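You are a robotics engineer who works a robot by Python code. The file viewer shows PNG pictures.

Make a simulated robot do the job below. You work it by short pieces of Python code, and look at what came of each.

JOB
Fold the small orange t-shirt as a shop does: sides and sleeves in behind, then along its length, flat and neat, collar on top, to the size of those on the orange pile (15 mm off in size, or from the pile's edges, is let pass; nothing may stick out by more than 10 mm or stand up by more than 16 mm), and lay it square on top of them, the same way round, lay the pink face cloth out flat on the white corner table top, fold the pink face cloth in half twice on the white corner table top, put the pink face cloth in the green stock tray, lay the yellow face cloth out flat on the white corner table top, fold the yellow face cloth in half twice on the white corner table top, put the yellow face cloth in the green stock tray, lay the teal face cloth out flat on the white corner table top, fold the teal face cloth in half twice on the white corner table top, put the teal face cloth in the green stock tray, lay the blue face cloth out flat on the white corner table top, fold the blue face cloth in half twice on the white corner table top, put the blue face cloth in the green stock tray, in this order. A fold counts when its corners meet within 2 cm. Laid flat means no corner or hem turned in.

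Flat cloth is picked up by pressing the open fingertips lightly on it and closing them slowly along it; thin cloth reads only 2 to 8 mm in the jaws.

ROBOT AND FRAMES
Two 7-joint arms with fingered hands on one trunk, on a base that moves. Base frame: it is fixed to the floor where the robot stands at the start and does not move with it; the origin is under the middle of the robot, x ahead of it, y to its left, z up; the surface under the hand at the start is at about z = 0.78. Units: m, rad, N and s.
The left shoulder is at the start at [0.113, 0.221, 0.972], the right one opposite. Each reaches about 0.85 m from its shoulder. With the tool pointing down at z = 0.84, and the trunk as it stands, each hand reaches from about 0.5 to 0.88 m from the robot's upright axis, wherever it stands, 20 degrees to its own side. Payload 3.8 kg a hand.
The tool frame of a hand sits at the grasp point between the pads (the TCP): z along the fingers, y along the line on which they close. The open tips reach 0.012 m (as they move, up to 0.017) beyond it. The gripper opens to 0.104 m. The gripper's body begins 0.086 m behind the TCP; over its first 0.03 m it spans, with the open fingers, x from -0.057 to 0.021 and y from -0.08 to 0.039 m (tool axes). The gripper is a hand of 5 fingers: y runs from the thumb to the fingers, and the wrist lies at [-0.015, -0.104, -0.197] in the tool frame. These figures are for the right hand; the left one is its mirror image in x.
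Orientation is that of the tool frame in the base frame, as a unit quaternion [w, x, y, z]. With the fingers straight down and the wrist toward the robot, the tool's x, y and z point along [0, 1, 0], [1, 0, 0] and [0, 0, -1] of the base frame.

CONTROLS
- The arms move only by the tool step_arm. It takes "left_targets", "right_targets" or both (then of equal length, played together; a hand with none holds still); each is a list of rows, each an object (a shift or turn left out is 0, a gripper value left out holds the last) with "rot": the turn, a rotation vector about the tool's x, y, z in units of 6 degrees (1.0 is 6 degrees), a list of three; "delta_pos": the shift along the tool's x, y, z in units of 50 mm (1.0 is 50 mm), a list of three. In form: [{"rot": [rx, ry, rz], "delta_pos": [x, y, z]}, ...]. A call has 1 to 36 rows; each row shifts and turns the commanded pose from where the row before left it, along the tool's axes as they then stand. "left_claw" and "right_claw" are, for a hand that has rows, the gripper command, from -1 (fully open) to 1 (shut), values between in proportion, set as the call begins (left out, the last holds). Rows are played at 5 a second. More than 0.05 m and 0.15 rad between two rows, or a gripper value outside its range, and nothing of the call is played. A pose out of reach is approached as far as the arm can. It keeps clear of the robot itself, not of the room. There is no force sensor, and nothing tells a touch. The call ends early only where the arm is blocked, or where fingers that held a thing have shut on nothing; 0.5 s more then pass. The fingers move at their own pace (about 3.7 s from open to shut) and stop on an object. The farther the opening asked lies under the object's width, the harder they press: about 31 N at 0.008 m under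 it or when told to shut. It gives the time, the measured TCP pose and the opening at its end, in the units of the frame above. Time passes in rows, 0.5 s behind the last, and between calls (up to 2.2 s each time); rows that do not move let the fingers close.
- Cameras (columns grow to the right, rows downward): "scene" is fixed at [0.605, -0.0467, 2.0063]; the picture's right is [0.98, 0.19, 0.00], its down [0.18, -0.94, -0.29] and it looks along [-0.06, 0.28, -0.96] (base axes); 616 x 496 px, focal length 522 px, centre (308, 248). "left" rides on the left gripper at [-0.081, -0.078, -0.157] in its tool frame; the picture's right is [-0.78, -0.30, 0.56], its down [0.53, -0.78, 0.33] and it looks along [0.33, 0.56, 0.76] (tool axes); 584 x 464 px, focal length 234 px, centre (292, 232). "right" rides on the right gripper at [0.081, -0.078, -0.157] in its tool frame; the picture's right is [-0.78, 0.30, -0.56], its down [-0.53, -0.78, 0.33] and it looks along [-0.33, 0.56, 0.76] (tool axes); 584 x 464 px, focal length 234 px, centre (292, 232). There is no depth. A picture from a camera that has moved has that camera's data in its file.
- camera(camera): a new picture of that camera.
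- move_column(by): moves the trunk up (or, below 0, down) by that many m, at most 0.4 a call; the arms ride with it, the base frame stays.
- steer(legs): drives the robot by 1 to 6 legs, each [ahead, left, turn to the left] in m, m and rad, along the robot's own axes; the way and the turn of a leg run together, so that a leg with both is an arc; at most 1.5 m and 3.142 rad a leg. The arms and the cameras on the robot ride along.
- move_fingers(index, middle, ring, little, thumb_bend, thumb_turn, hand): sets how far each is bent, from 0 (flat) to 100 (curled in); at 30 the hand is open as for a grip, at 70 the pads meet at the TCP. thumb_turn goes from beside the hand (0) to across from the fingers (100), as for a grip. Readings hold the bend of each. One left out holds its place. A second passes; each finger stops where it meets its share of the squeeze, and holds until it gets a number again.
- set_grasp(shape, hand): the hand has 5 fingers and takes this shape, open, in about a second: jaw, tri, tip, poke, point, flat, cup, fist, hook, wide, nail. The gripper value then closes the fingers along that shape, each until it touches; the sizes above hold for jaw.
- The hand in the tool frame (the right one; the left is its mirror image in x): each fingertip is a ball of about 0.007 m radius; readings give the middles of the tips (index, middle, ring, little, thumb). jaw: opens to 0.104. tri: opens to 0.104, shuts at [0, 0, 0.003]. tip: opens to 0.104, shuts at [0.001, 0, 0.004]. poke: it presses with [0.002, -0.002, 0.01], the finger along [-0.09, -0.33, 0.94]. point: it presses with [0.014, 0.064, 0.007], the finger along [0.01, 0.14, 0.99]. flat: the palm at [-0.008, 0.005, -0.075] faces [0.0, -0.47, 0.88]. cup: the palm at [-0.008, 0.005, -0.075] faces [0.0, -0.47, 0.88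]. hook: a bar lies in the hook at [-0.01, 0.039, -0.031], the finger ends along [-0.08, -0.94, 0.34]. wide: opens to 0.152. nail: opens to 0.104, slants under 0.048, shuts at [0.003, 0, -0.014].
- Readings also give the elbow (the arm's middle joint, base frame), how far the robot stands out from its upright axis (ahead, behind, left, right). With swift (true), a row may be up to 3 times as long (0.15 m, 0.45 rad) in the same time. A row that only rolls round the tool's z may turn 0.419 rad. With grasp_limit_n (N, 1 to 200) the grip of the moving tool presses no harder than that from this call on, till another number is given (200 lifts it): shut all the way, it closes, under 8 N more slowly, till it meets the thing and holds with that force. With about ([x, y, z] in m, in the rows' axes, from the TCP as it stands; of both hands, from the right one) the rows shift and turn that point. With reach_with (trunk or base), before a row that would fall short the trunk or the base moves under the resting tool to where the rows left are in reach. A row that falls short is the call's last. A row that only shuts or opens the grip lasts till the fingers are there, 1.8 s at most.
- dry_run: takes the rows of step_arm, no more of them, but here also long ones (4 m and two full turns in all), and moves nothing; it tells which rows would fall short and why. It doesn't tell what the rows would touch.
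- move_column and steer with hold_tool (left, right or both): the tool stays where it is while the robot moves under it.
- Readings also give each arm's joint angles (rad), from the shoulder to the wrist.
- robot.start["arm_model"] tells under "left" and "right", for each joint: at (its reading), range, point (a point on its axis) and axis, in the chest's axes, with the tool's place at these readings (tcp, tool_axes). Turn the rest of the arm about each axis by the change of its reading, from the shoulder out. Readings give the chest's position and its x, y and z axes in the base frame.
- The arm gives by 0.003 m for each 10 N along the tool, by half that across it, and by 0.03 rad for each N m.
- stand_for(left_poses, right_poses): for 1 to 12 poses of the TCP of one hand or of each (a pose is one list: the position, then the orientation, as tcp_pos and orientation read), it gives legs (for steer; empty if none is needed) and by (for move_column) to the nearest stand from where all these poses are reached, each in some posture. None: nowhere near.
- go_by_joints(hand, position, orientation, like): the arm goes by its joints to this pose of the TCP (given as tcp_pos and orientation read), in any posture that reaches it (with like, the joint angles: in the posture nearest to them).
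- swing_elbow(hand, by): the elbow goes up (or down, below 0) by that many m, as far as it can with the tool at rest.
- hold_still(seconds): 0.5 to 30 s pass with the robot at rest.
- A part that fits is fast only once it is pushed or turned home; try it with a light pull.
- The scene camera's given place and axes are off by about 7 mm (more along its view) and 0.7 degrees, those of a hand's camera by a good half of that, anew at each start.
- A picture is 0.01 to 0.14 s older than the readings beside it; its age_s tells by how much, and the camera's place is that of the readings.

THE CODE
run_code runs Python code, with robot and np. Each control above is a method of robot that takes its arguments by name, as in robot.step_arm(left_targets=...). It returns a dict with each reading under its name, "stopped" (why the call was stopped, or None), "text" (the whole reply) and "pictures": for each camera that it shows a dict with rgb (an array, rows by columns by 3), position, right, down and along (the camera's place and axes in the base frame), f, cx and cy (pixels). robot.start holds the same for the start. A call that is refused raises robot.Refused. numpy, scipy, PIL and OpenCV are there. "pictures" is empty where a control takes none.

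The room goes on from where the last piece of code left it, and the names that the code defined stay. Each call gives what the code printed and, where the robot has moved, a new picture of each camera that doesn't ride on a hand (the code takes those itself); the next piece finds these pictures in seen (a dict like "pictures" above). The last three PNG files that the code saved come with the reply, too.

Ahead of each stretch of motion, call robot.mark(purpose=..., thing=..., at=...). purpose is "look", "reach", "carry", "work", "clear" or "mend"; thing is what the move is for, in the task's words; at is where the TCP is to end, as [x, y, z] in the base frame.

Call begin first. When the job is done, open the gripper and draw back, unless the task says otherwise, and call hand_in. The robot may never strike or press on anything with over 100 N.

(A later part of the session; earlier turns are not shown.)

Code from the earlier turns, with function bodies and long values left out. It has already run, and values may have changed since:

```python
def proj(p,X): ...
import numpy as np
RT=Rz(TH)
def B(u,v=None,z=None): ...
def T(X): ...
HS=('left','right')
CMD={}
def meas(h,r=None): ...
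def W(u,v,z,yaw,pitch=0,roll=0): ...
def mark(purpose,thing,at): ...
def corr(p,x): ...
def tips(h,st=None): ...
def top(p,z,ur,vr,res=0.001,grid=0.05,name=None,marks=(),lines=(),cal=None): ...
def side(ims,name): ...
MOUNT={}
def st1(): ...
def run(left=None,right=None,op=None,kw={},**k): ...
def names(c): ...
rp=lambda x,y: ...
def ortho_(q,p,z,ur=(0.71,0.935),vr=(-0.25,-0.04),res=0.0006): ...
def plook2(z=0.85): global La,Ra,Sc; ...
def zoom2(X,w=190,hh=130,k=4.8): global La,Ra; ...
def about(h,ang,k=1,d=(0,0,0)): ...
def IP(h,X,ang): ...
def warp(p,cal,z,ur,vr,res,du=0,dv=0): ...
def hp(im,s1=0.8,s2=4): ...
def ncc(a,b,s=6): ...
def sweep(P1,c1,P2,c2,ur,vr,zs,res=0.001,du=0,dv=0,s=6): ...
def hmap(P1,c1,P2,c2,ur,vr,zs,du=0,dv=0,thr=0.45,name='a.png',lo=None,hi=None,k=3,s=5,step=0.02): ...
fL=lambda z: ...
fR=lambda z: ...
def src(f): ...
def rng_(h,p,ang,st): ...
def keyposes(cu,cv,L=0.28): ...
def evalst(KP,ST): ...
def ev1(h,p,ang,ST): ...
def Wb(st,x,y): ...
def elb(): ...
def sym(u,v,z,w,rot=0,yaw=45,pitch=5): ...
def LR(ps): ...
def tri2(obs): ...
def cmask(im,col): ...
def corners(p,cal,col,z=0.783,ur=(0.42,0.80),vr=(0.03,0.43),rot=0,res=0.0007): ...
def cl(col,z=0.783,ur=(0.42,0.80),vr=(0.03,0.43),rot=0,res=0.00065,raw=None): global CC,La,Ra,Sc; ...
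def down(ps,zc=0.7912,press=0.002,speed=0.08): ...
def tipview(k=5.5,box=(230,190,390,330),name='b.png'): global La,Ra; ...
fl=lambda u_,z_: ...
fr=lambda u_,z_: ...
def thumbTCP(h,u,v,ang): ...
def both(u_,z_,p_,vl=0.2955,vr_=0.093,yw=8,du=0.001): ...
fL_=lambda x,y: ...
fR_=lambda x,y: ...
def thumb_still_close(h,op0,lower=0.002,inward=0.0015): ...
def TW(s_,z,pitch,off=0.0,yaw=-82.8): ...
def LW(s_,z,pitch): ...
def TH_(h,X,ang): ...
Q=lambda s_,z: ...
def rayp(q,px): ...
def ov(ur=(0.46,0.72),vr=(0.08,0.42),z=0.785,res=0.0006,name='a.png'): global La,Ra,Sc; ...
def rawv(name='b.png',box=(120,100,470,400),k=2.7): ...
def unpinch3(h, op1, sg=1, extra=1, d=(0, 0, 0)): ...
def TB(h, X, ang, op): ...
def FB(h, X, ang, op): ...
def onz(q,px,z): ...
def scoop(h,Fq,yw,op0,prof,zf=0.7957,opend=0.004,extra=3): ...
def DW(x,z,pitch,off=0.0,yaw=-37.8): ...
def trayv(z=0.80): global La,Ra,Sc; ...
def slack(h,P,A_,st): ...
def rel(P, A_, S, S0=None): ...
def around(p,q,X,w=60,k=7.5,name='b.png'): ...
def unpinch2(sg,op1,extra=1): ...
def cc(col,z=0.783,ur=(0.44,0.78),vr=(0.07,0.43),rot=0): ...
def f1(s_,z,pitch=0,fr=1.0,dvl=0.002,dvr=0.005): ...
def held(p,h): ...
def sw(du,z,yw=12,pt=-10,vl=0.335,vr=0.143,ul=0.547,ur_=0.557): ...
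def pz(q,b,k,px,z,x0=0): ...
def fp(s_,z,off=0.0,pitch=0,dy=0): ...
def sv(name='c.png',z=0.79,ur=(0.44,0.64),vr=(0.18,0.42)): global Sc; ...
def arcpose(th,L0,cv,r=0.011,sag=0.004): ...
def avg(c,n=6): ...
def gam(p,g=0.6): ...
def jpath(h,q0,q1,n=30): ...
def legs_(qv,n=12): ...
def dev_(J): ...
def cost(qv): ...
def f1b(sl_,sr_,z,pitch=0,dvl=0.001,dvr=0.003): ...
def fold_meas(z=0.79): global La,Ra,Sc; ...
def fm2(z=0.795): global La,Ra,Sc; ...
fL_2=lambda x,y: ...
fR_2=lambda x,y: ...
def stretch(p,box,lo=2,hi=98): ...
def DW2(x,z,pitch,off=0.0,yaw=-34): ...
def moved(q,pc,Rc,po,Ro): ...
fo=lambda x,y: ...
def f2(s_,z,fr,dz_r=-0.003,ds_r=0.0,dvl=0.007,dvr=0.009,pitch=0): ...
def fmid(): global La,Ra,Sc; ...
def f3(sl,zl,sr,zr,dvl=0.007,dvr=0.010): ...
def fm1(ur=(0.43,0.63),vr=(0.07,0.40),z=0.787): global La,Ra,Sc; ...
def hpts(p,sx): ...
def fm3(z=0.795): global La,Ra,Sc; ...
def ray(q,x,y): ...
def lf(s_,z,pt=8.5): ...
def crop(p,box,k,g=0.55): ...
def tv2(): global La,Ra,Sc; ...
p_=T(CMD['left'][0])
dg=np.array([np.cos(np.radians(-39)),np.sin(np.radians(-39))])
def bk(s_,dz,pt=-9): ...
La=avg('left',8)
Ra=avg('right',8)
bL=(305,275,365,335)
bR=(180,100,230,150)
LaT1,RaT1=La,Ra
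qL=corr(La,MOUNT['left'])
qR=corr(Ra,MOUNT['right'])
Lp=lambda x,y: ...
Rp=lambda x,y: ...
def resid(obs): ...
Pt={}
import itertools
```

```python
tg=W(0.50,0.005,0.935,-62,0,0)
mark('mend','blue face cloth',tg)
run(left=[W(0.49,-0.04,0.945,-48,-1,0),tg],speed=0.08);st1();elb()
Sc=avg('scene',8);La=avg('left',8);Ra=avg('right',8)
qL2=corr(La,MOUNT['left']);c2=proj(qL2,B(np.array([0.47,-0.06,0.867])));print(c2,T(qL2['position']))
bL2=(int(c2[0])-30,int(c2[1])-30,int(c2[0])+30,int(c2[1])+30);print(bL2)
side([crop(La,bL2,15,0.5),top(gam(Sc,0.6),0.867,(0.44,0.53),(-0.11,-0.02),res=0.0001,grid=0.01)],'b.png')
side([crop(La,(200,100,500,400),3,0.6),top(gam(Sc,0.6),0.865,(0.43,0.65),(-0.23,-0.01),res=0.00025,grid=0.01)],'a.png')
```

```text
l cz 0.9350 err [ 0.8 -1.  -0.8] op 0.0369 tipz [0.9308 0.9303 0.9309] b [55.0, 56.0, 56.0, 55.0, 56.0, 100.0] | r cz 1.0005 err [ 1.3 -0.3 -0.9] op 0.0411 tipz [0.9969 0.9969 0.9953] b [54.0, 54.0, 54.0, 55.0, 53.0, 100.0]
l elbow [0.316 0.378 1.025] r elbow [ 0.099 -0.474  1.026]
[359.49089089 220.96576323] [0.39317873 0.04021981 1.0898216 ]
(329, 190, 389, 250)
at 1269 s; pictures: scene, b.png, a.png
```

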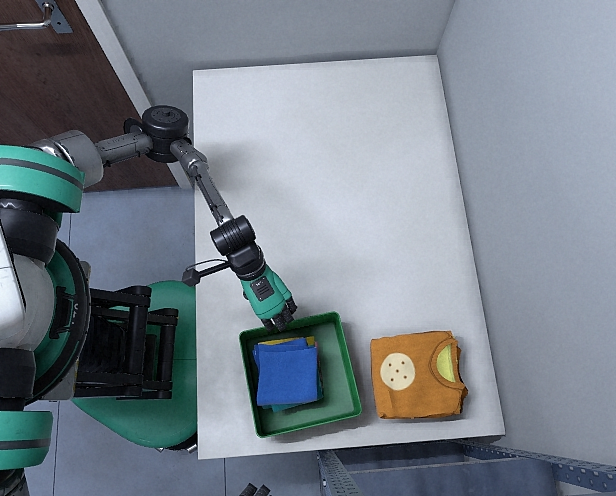

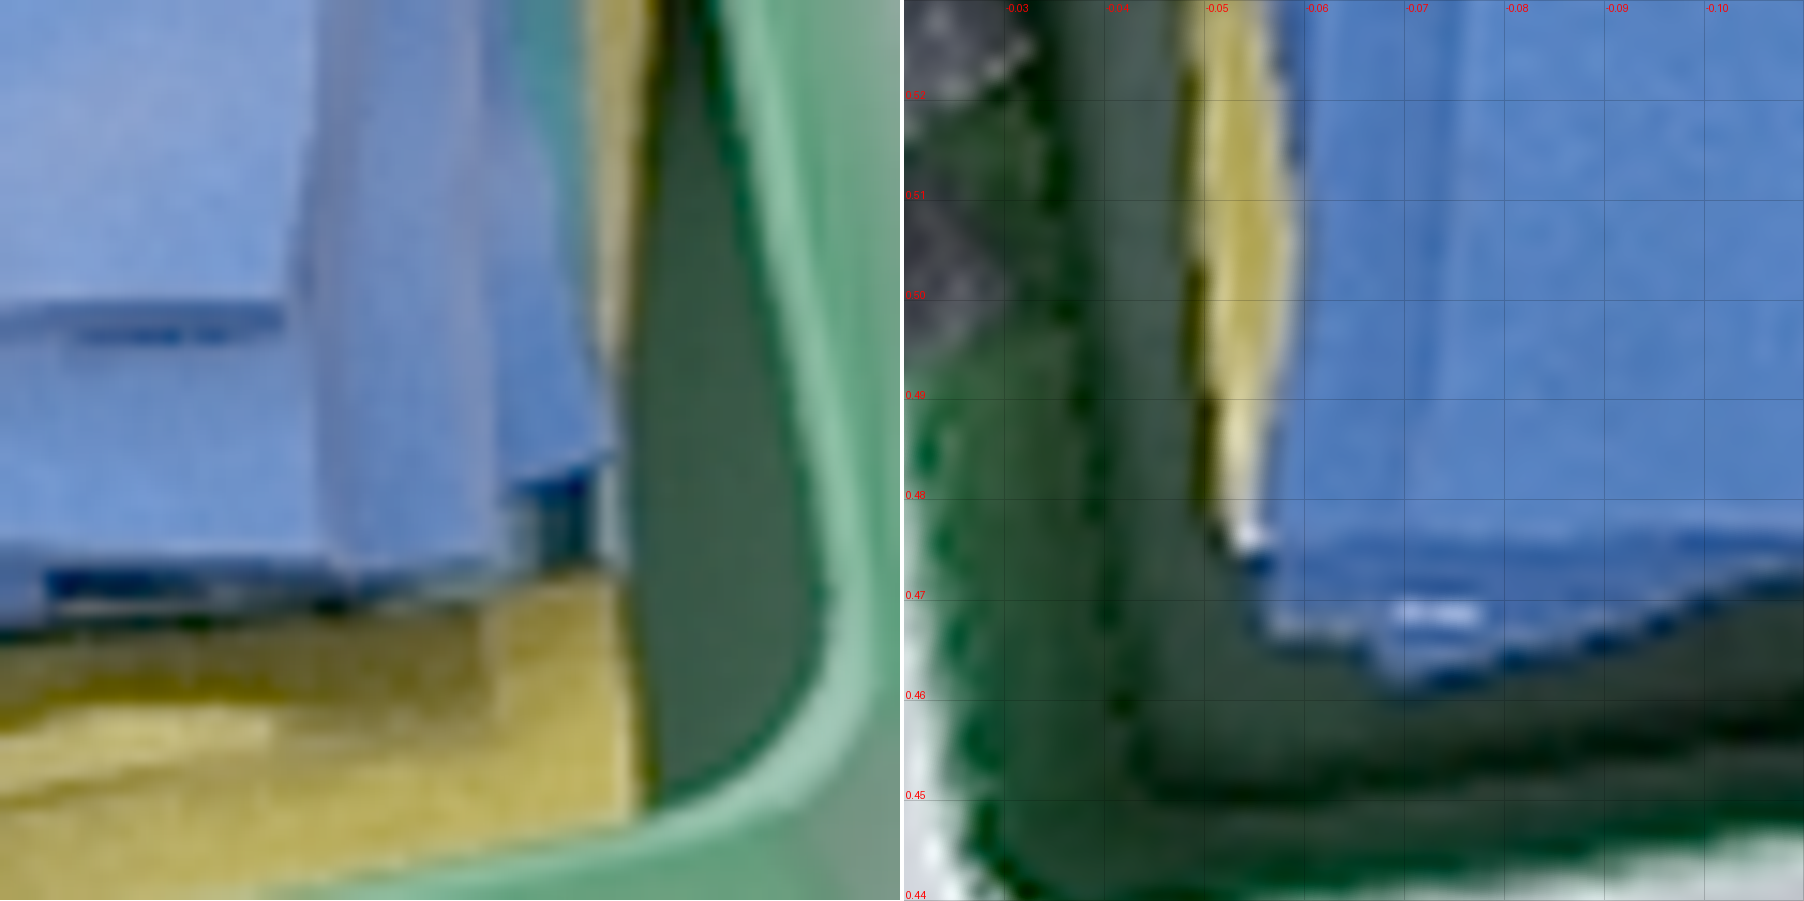

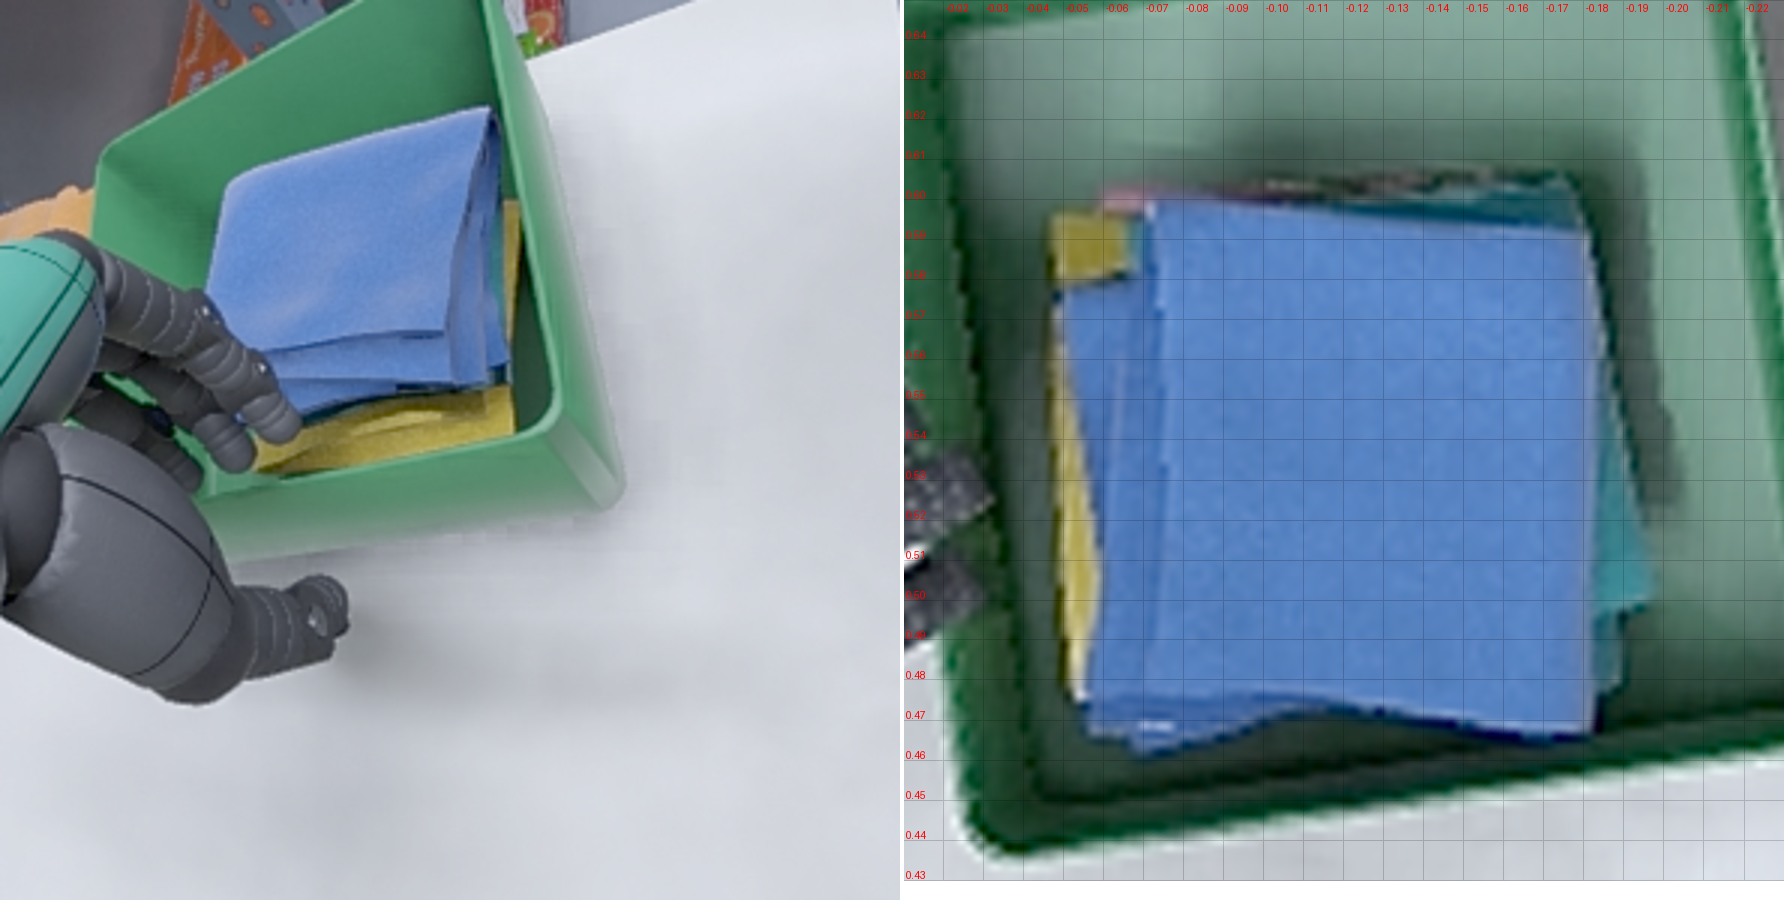

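```python
qL1=corr(LaT1,MOUNT['left']);LaT2=La
Lp1=lambda x,y:(qL1,bL[0]+x/15,bL[1]+y/15);Lp2=lambda x,y:(qL2,bL2[0]+x/15,bL2[1]+y/15)
Pt={}
for nm,l_,r_ in(('L1',(630,476),(608,460)),('L2',(447,585),(487,568)),('L3',(283,545),(335,568)),('L4',(335,285),(298,315)),('yel',(598,725),(640,815))):
    X,e=resid([Lp1(*l_),Lp2(*r_)]);Pt[nm]=X;print(nm,X.round(4),np.round(e,4))
for a_,b_ in itertools.combinations(['L1','L2','L3','L4'],2): print(a_,b_,round(float(np.linalg.norm(Pt[a_]-Pt[b_])),4),round(float(np.linalg.norm((Pt[a_]-Pt[b_])[:2])),4))
```

```text
L1 [ 0.4639 -0.0651  0.8531] [0.0002 0.0002]
L2 [ 0.4695 -0.0538  0.8625] [0.0001 0.0001]
L3 [ 0.4779 -0.052   0.8703] [0.0004 0.0004]
L4 [ 0.4794 -0.0697  0.875 ] [0.0006 0.0006]
yel [ 0.4674 -0.0449  0.8313] [0.0005 0.0005]
L1 L2 0.0157 0.0125
L1 L3 0.0257 0.0191
L1 L4 0.0272 0.0162
L2 L3 0.0116 0.0086
L2 L4 0.0225 0.0187
L3 L4 0.0184 0.0178
at 1269 s; pictures: none, as the robot has not moved
```

```python
ERR={h:meas(h)[0]-CMD[h][0] for h in HS}
AN=(-62,20,0);OP=0.045
hv=TB('left',(0.492,-0.0605,0.892),AN,OP);print(T(hv[0]))
mark('mend','blue face cloth',hv)
run(left=[TB('left',(0.486,-0.03,0.922),(-62,10,0),OP),hv],op={'left':OP},speed=0.06);st1();elb()
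print((tips('left')@RT).round(4).tolist())
def tv3(z=0.87):
    global Sc,La,Ra
    Sc=avg('scene',6);La=avg('left',4);Ra=avg('right',4)
    ur=(0.44,0.54);vr=(-0.12,-0.02)
    side([crop(La,(255,215,375,335),7.5,0.5),crop(Ra,(175,85,255,165),11.2,0.5)],'b.png')
    side([top(gam(La,0.55),z,ur,vr,res=0.000125,grid=0.01,cal=MOUNT['left']),top(gam(Sc,0.6),0.865,(0.43,0.63),(-0.22,-0.02),res=0.00025,grid=0.01)],'a.png')
tv3()
```

```text
[ 0.50372542 -0.08304868  0.90728922]
l cz 0.9073 err [ 0.7 -0.9 -0.7] op 0.0432 tipz [0.9129 0.9128 0.8932] b [52.0, 53.0, 53.0, 52.0, 54.0, 100.0] | r cz 1.0005 err [ 1.3 -0.3 -0.9] op 0.0411 tipz [0.9969 0.9969 0.9953] b [54.0, 54.0, 54.0, 55.0, 53.0, 100.0]
l elbow [0.294 0.352 0.978] r elbow [ 0.099 -0.474  1.026]
[[0.5128, -0.1129, 0.9129], [0.5275, -0.1045, 0.9128], [0.5417, -0.0963, 0.9169], [0.5541, -0.0864, 0.928], [0.4924, -0.06, 0.8932]]
at 1272 s; pictures: scene, b.png, a.png
```

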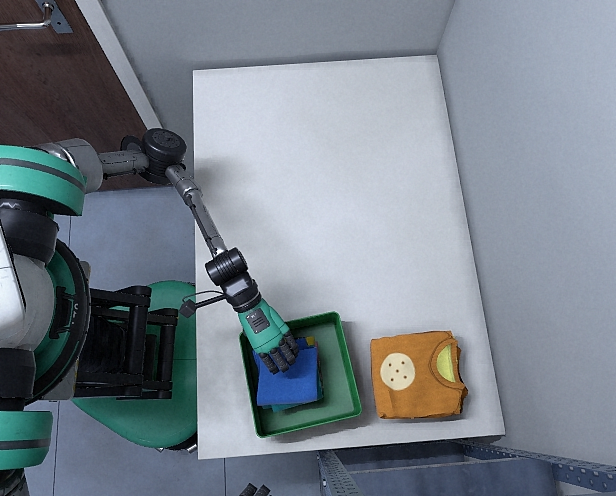

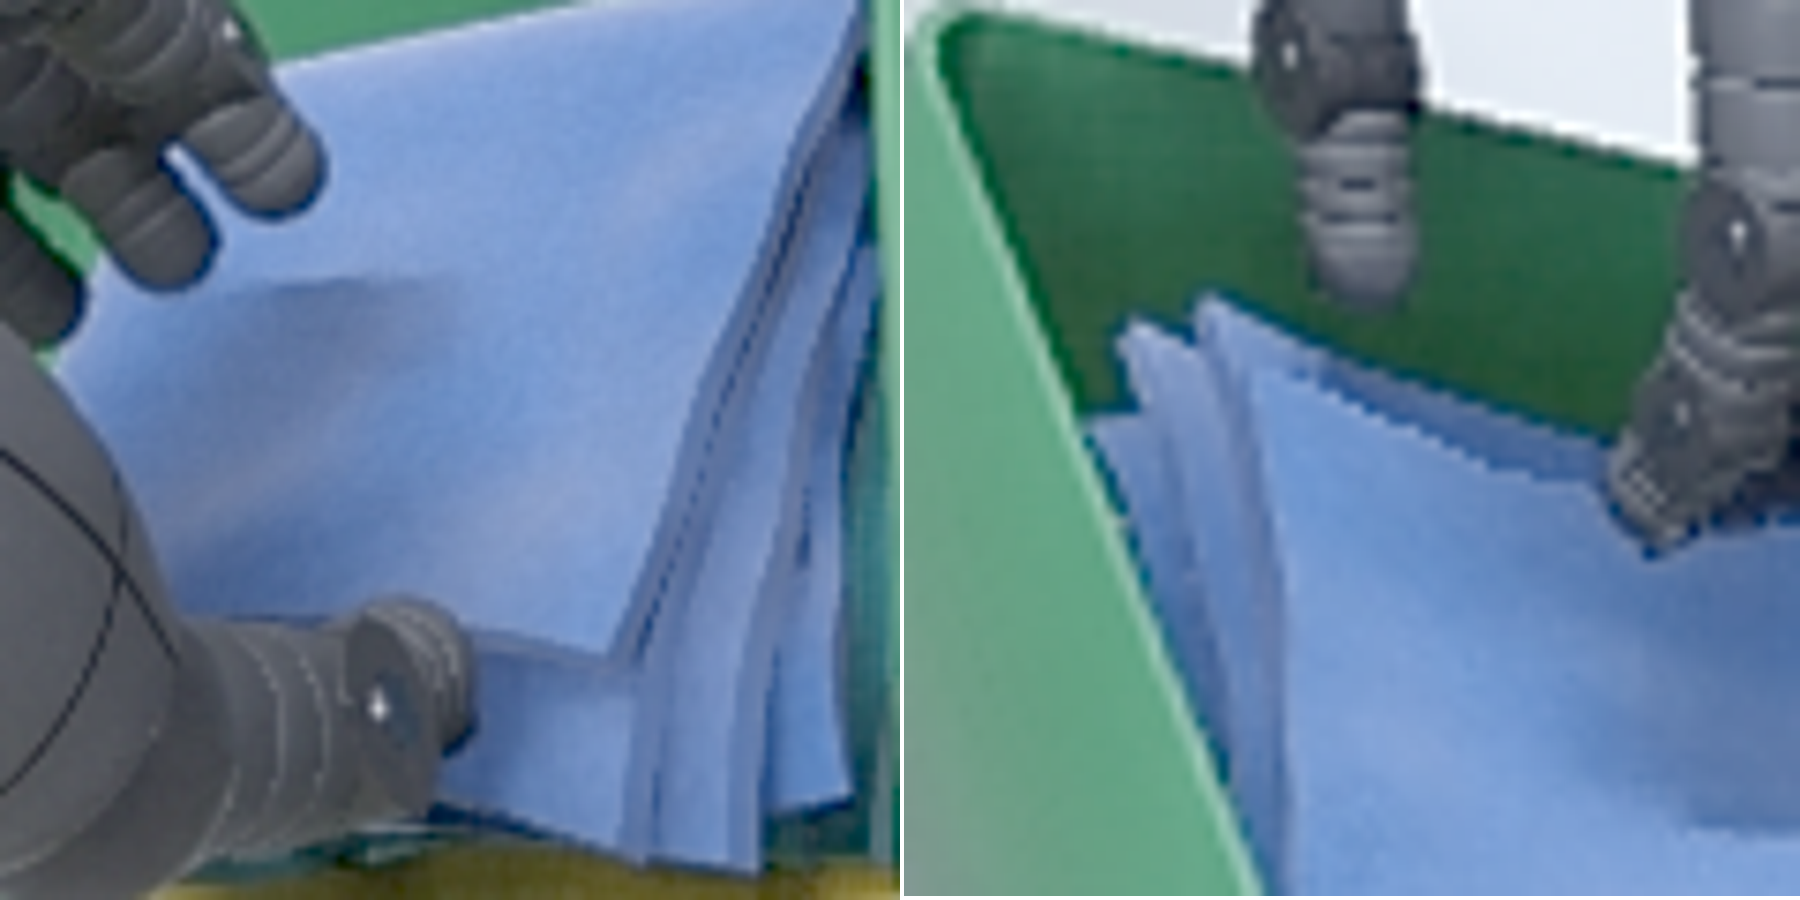

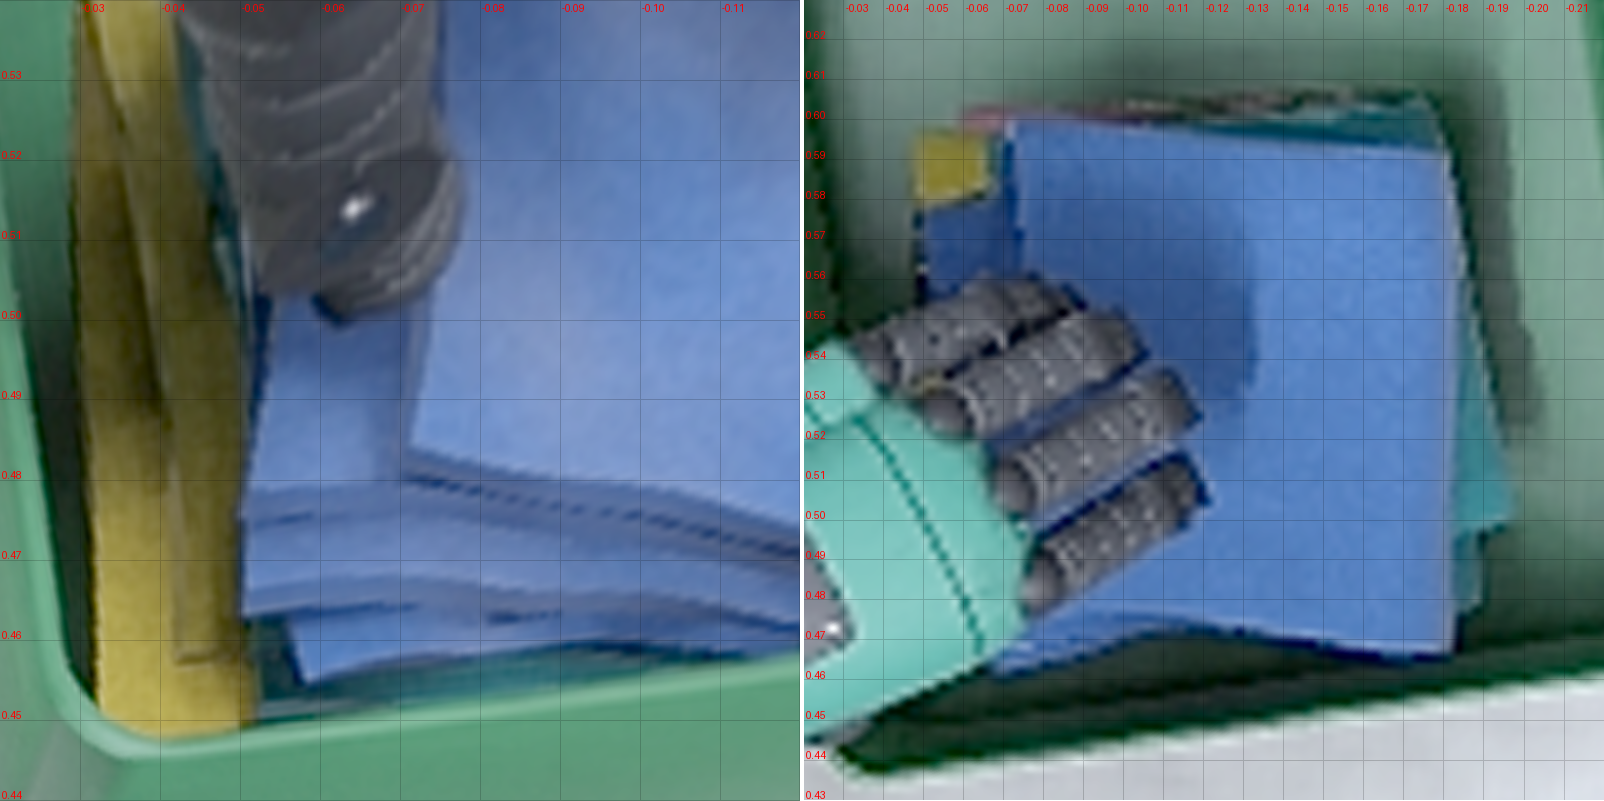

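```python
run(left=[TB('left',(0.492,-0.0605,0.869),AN,OP)],speed=0.04);st1();print((tips('left')@RT)[4].round(4))
La=avg('left',3);Ra=avg('right',3);side([crop(La,(255,215,375,335),7.5,0.5),crop(Ra,(175,85,255,165),11.2,0.5)],'c.png')
run(left=[TB('left',(0.484,-0.0605,0.868),AN,OP)],speed=0.02);st1();print((tips('left')@RT)[4].round(4))
tv3(0.863)
```

```text
l cz 0.8843 err [ 0.8 -1.3 -0.6] op 0.0432 tipz [0.89   0.8899 0.8703] b [52.0, 53.0, 53.0, 52.0, 54.0, 100.0] | r cz 1.0005 err [ 1.3 -0.4 -0.9] op 0.0411 tipz [0.9969 0.9969 0.9953] b [54.0, 54.0, 54.0, 55.0, 53.0, 100.0]
[ 0.4925 -0.0605  0.8703]
l cz 0.8833 err [ 0.7 -0.9 -0.2] op 0.0432 tipz [0.8894 0.8893 0.8697] b [52.0, 53.0, 53.0, 52.0, 54.0, 100.0] | r cz 1.0005 err [ 1.2 -0.4 -0.9] op 0.0411 tipz [0.9969 0.9969 0.9953] b [54.0, 54.0, 54.0, 55.0, 53.0, 100.0]
[ 0.4844 -0.06    0.8697]
at 1274 s; pictures: scene, c.png, b.png, a.png
```

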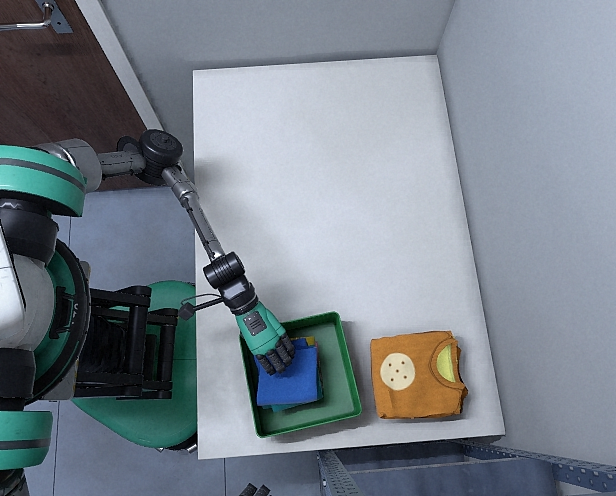

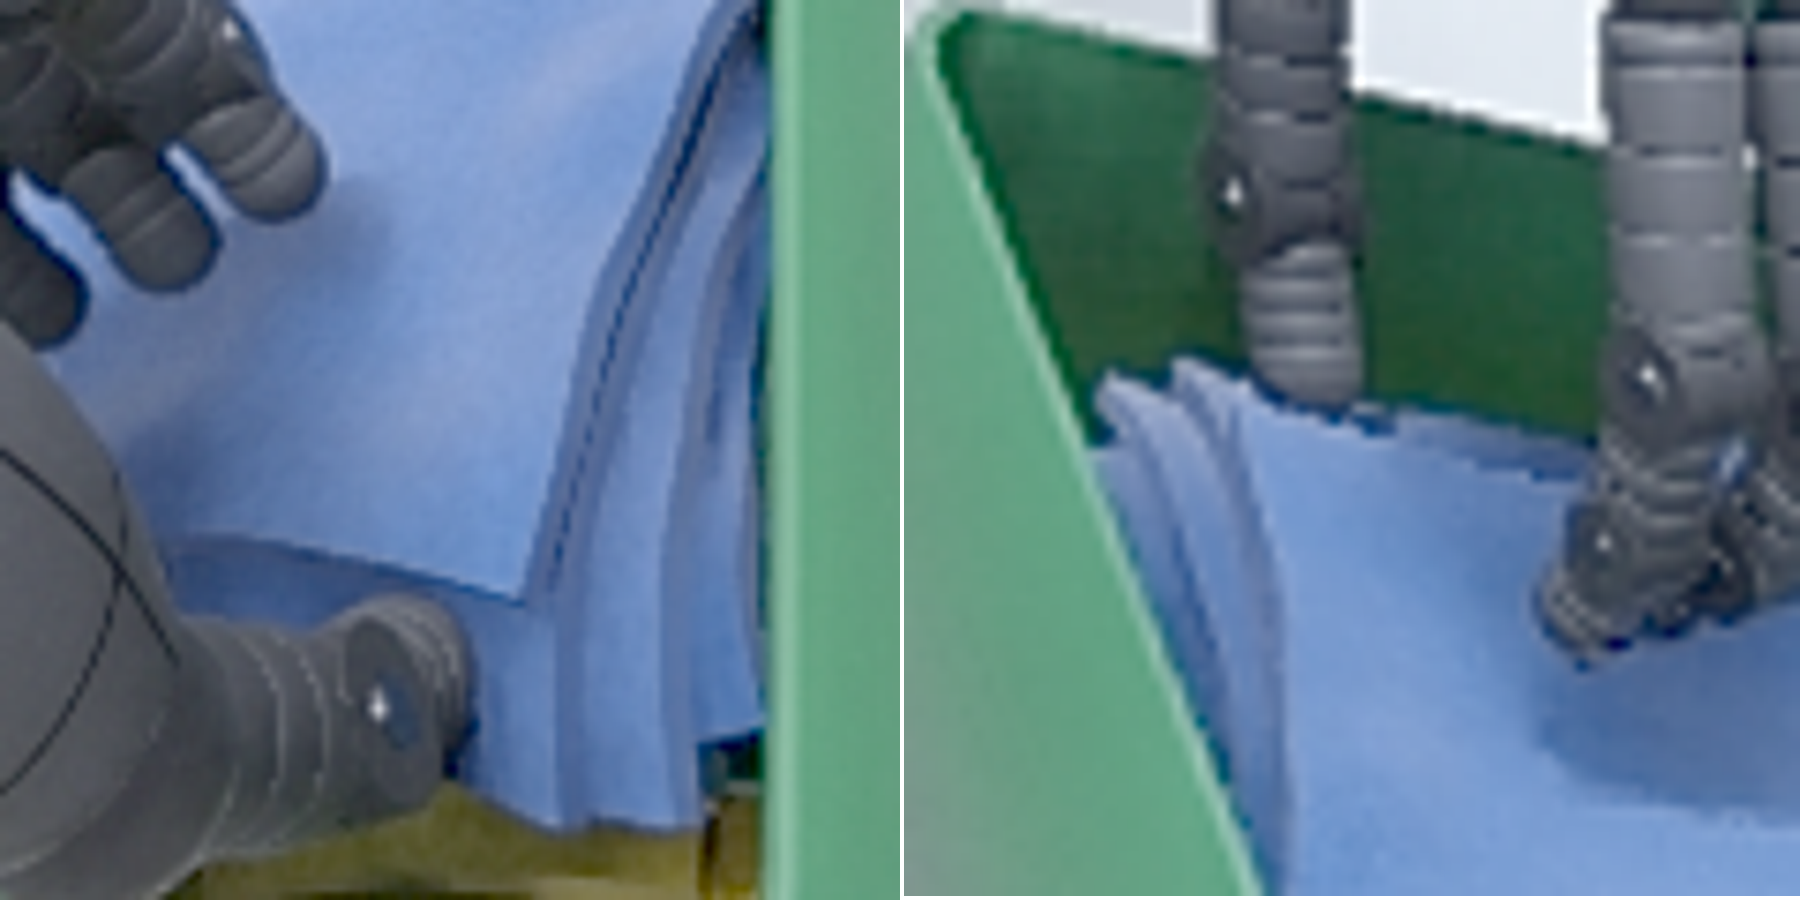

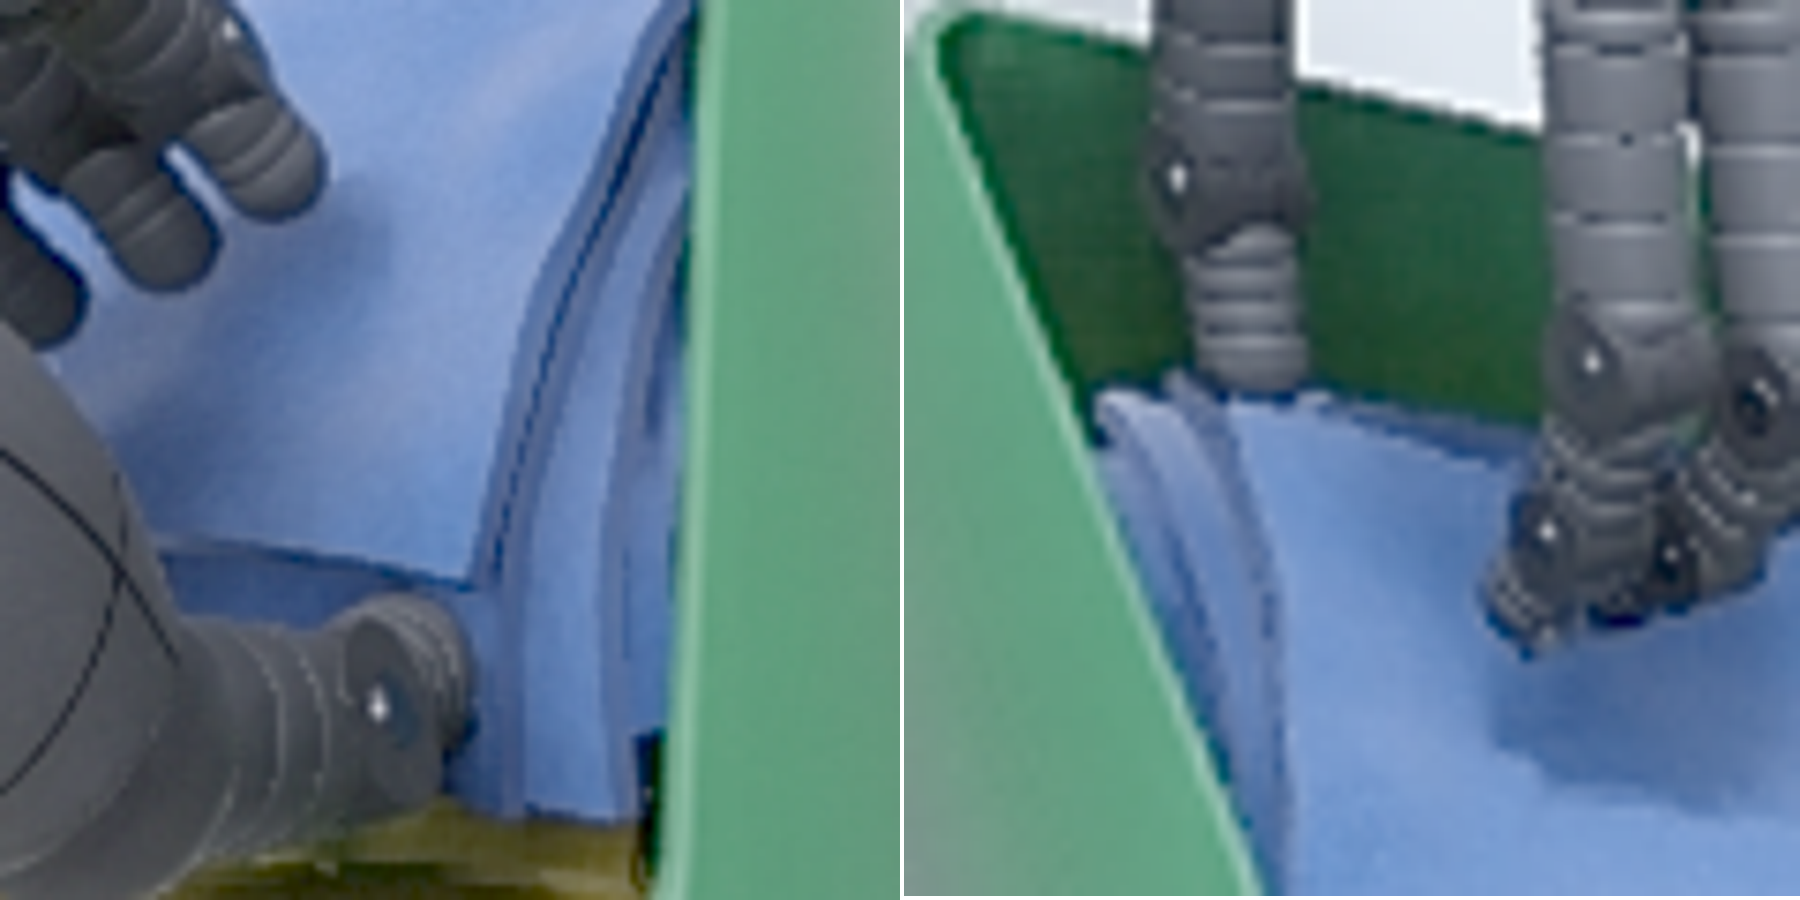

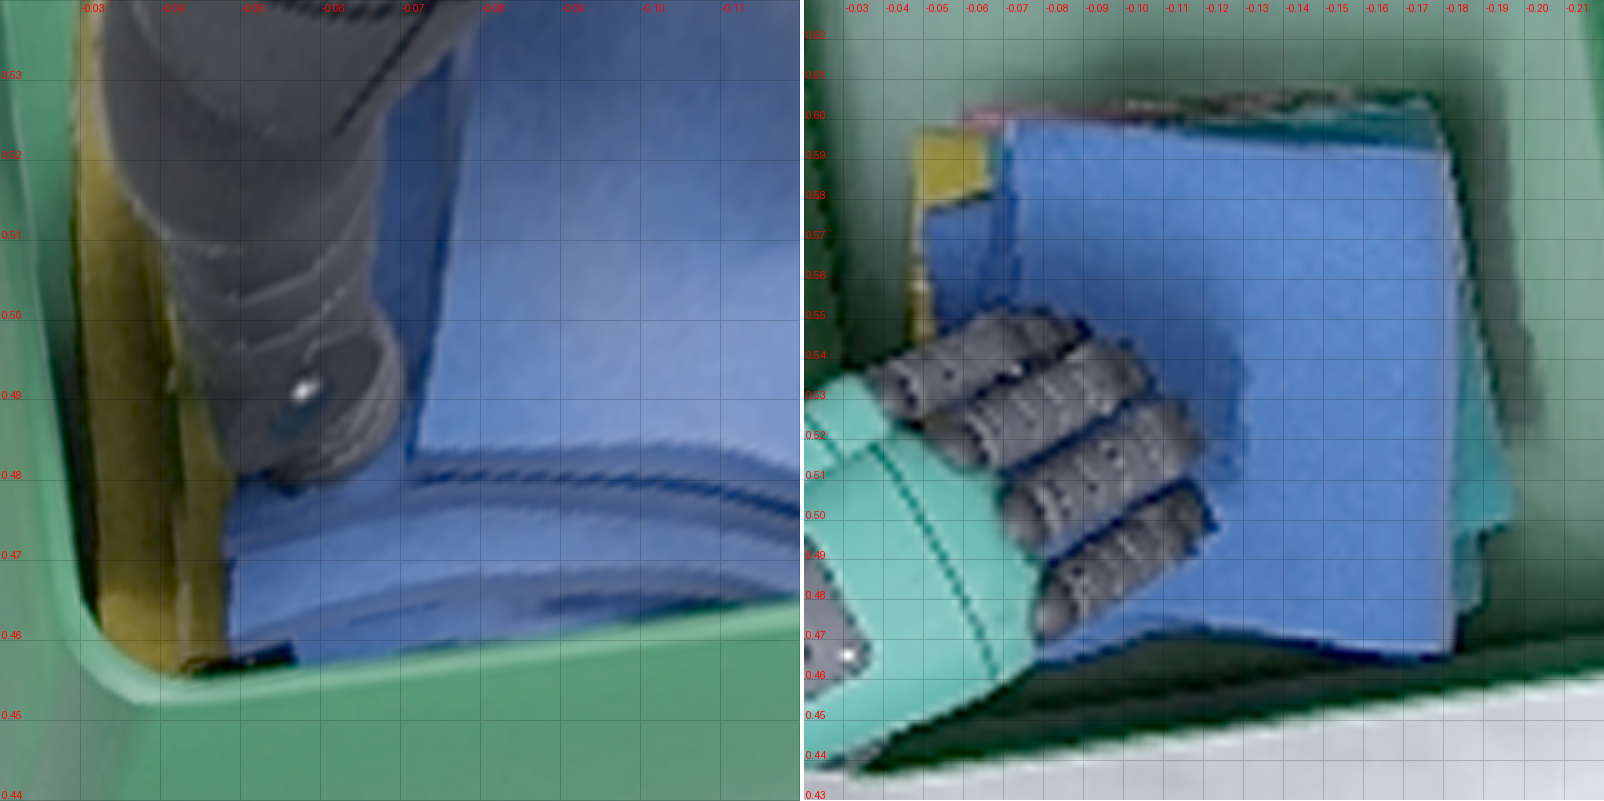

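```python
AN=(-32,13,0);OP=0.036
hv=TB('left',(0.4695,-0.072,0.882),AN,OP);print(T(hv[0]))
mark('mend','blue face cloth',hv)
run(left=[TB('left',(0.483,-0.062,0.884),(-56,19,0),0.043),TB('left',(0.474,-0.069,0.888),(-42,15,0),0.038),hv],op={'left':OP},speed=0.05);st1();elb()
print((tips('left')@RT).round(4).tolist())
tv3(0.865)
```

```text
[ 0.48892572 -0.08364681  0.89292092]
l cz 0.8929 err [ 0.4 -1.4 -0. ] op 0.0362 tipz [0.8937 0.8941 0.8841] b [57.0, 56.0, 56.0, 56.0, 57.0, 100.0] | r cz 1.0005 err [ 1.2 -0.4 -0.8] op 0.0411 tipz [0.997  0.997  0.9954] b [54.0, 54.0, 54.0, 55.0, 53.0, 100.0]
l elbow [0.279 0.296 0.938] r elbow [ 0.099 -0.474  1.026]
[[0.5078, -0.1039, 0.8937], [0.5161, -0.0886, 0.8941], [0.5247, -0.0739, 0.8979], [0.5331, -0.0617, 0.9107], [0.4679, -0.0716, 0.8841]]
at 1275 s; pictures: scene, b.png, a.png
```

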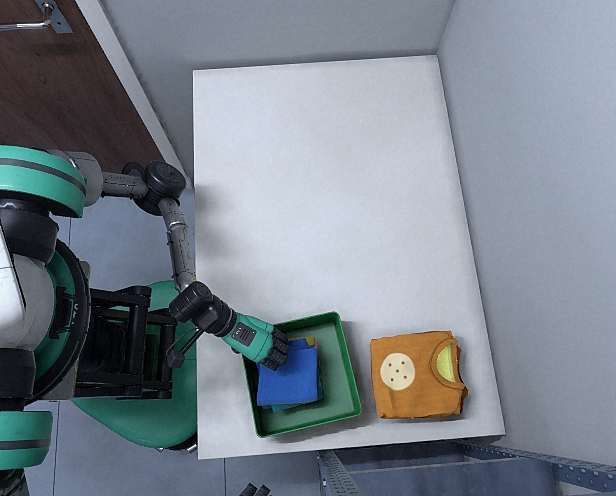

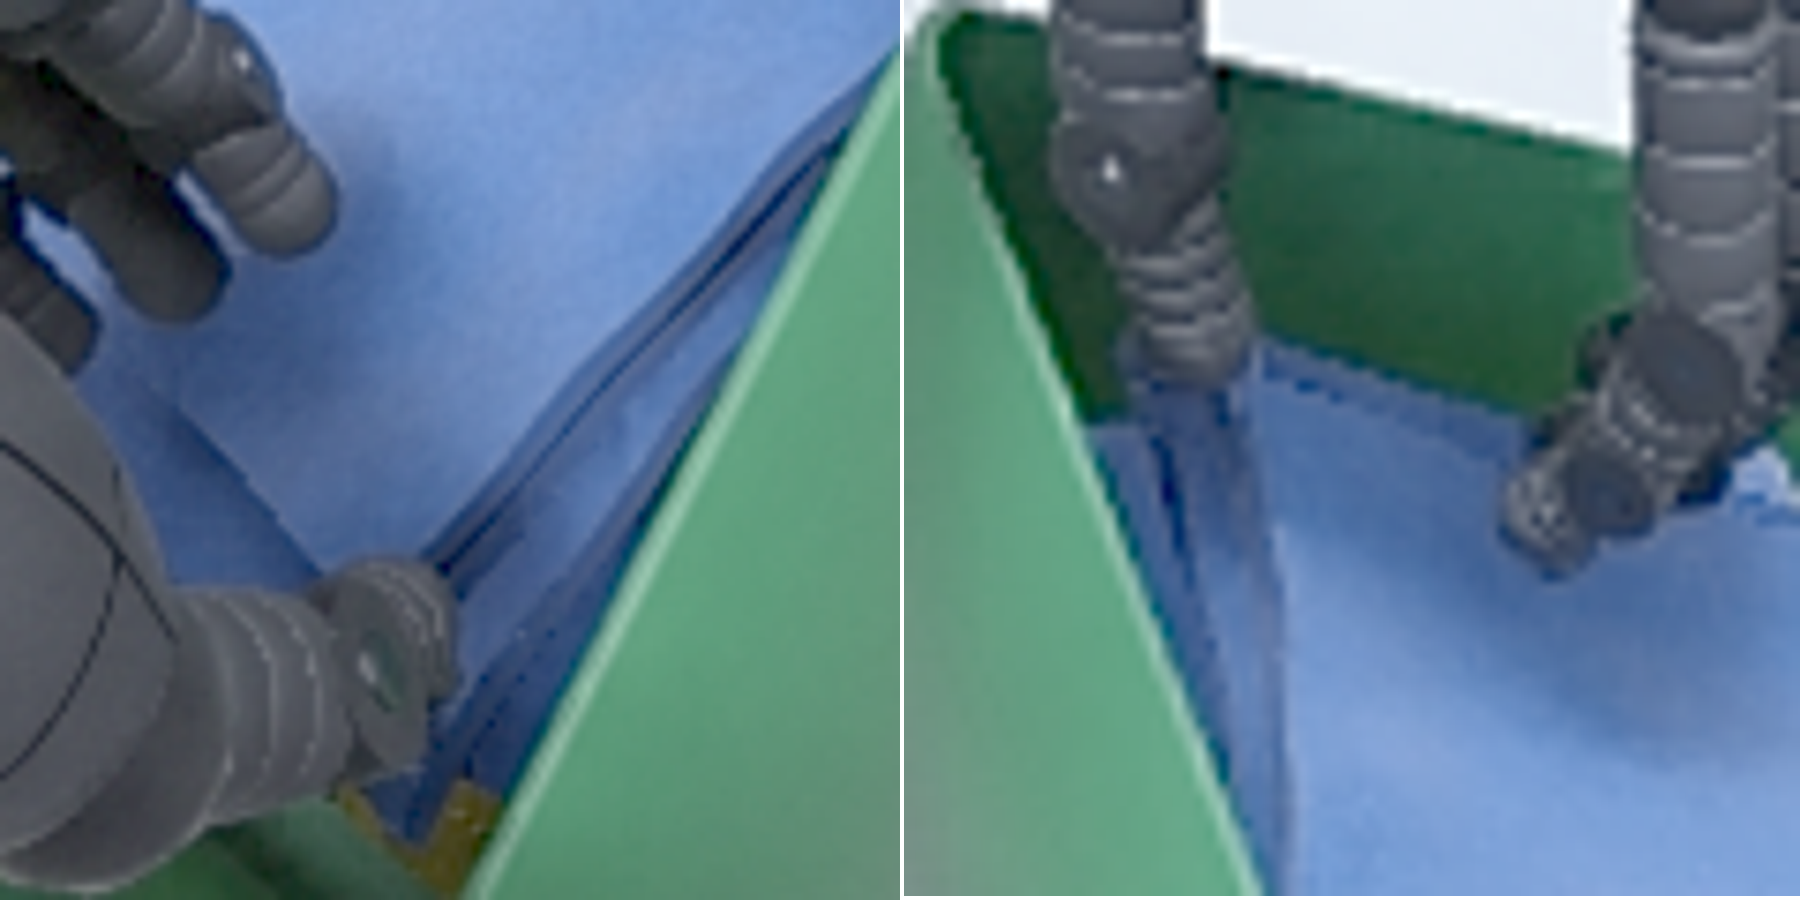

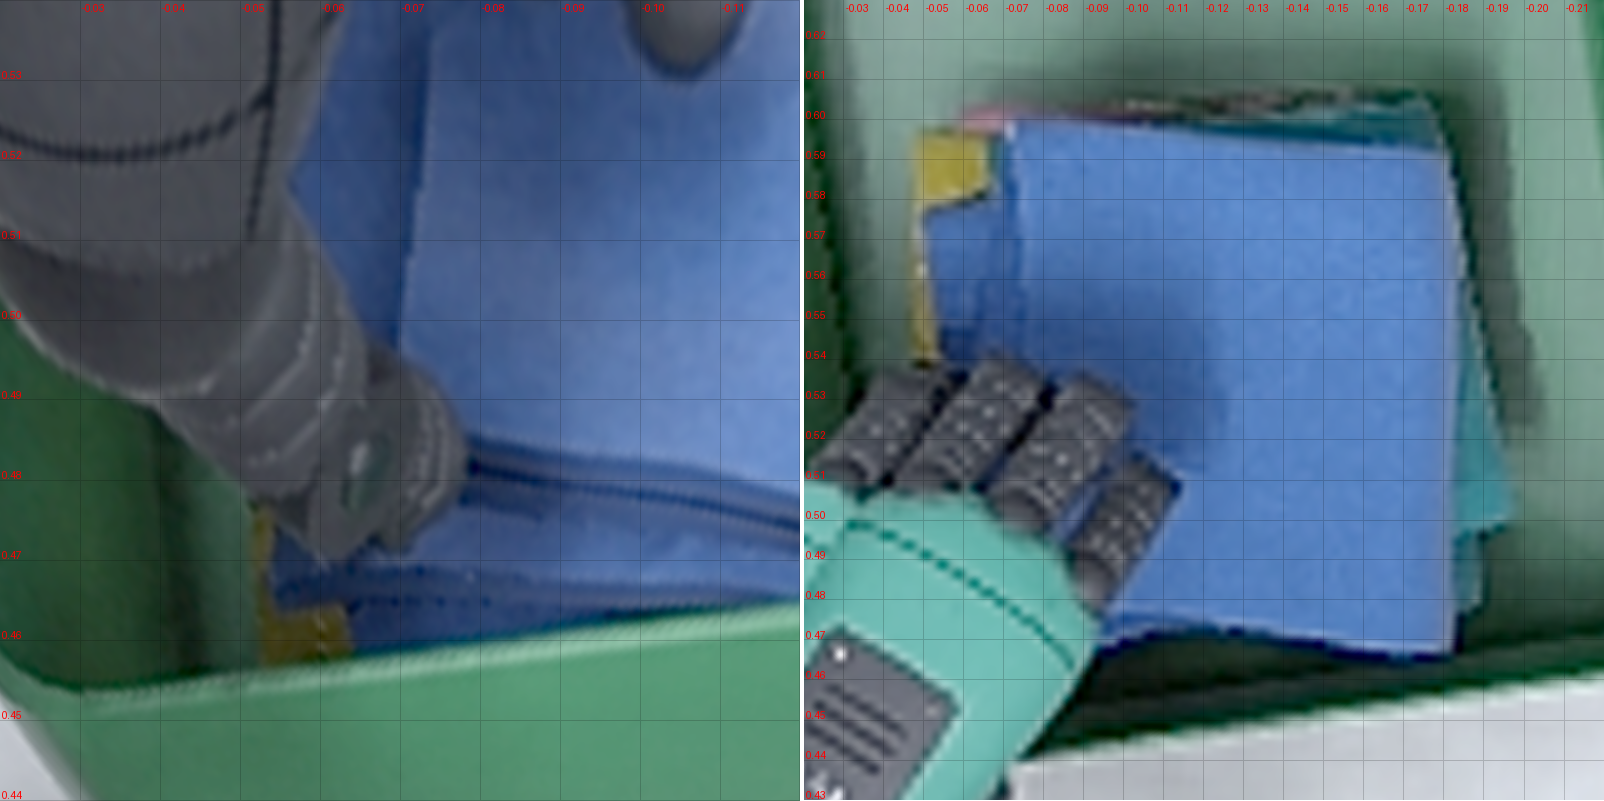

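```python
run(left=[TB('left',(0.4705,-0.072,0.868),(-32,15,0),OP),TB('left',(0.472,-0.073,0.859),(-32,18,0),OP)],speed=0.03);st1();elb()
print((tips('left')@RT).round(4).tolist())
tv3(0.862)
```

```text
l cz 0.8720 err [ 0.6 -1.4  0.5] op 0.0362 tipz [0.8756 0.876  0.8615] b [57.0, 56.0, 56.0, 56.0, 56.0, 100.0] | r cz 1.0005 err [ 1.2 -0.3 -0.9] op 0.0411 tipz [0.9969 0.9969 0.9953] b [54.0, 54.0, 54.0, 55.0, 53.0, 100.0]
l elbow [0.261 0.309 0.93 ] r elbow [ 0.099 -0.474  1.026]
[[0.5094, -0.1042, 0.8756], [0.5178, -0.0889, 0.876], [0.5261, -0.0741, 0.8798], [0.5335, -0.0614, 0.8927], [0.4705, -0.0724, 0.8615]]
at 1277 s; pictures: scene, b.png, a.png
```

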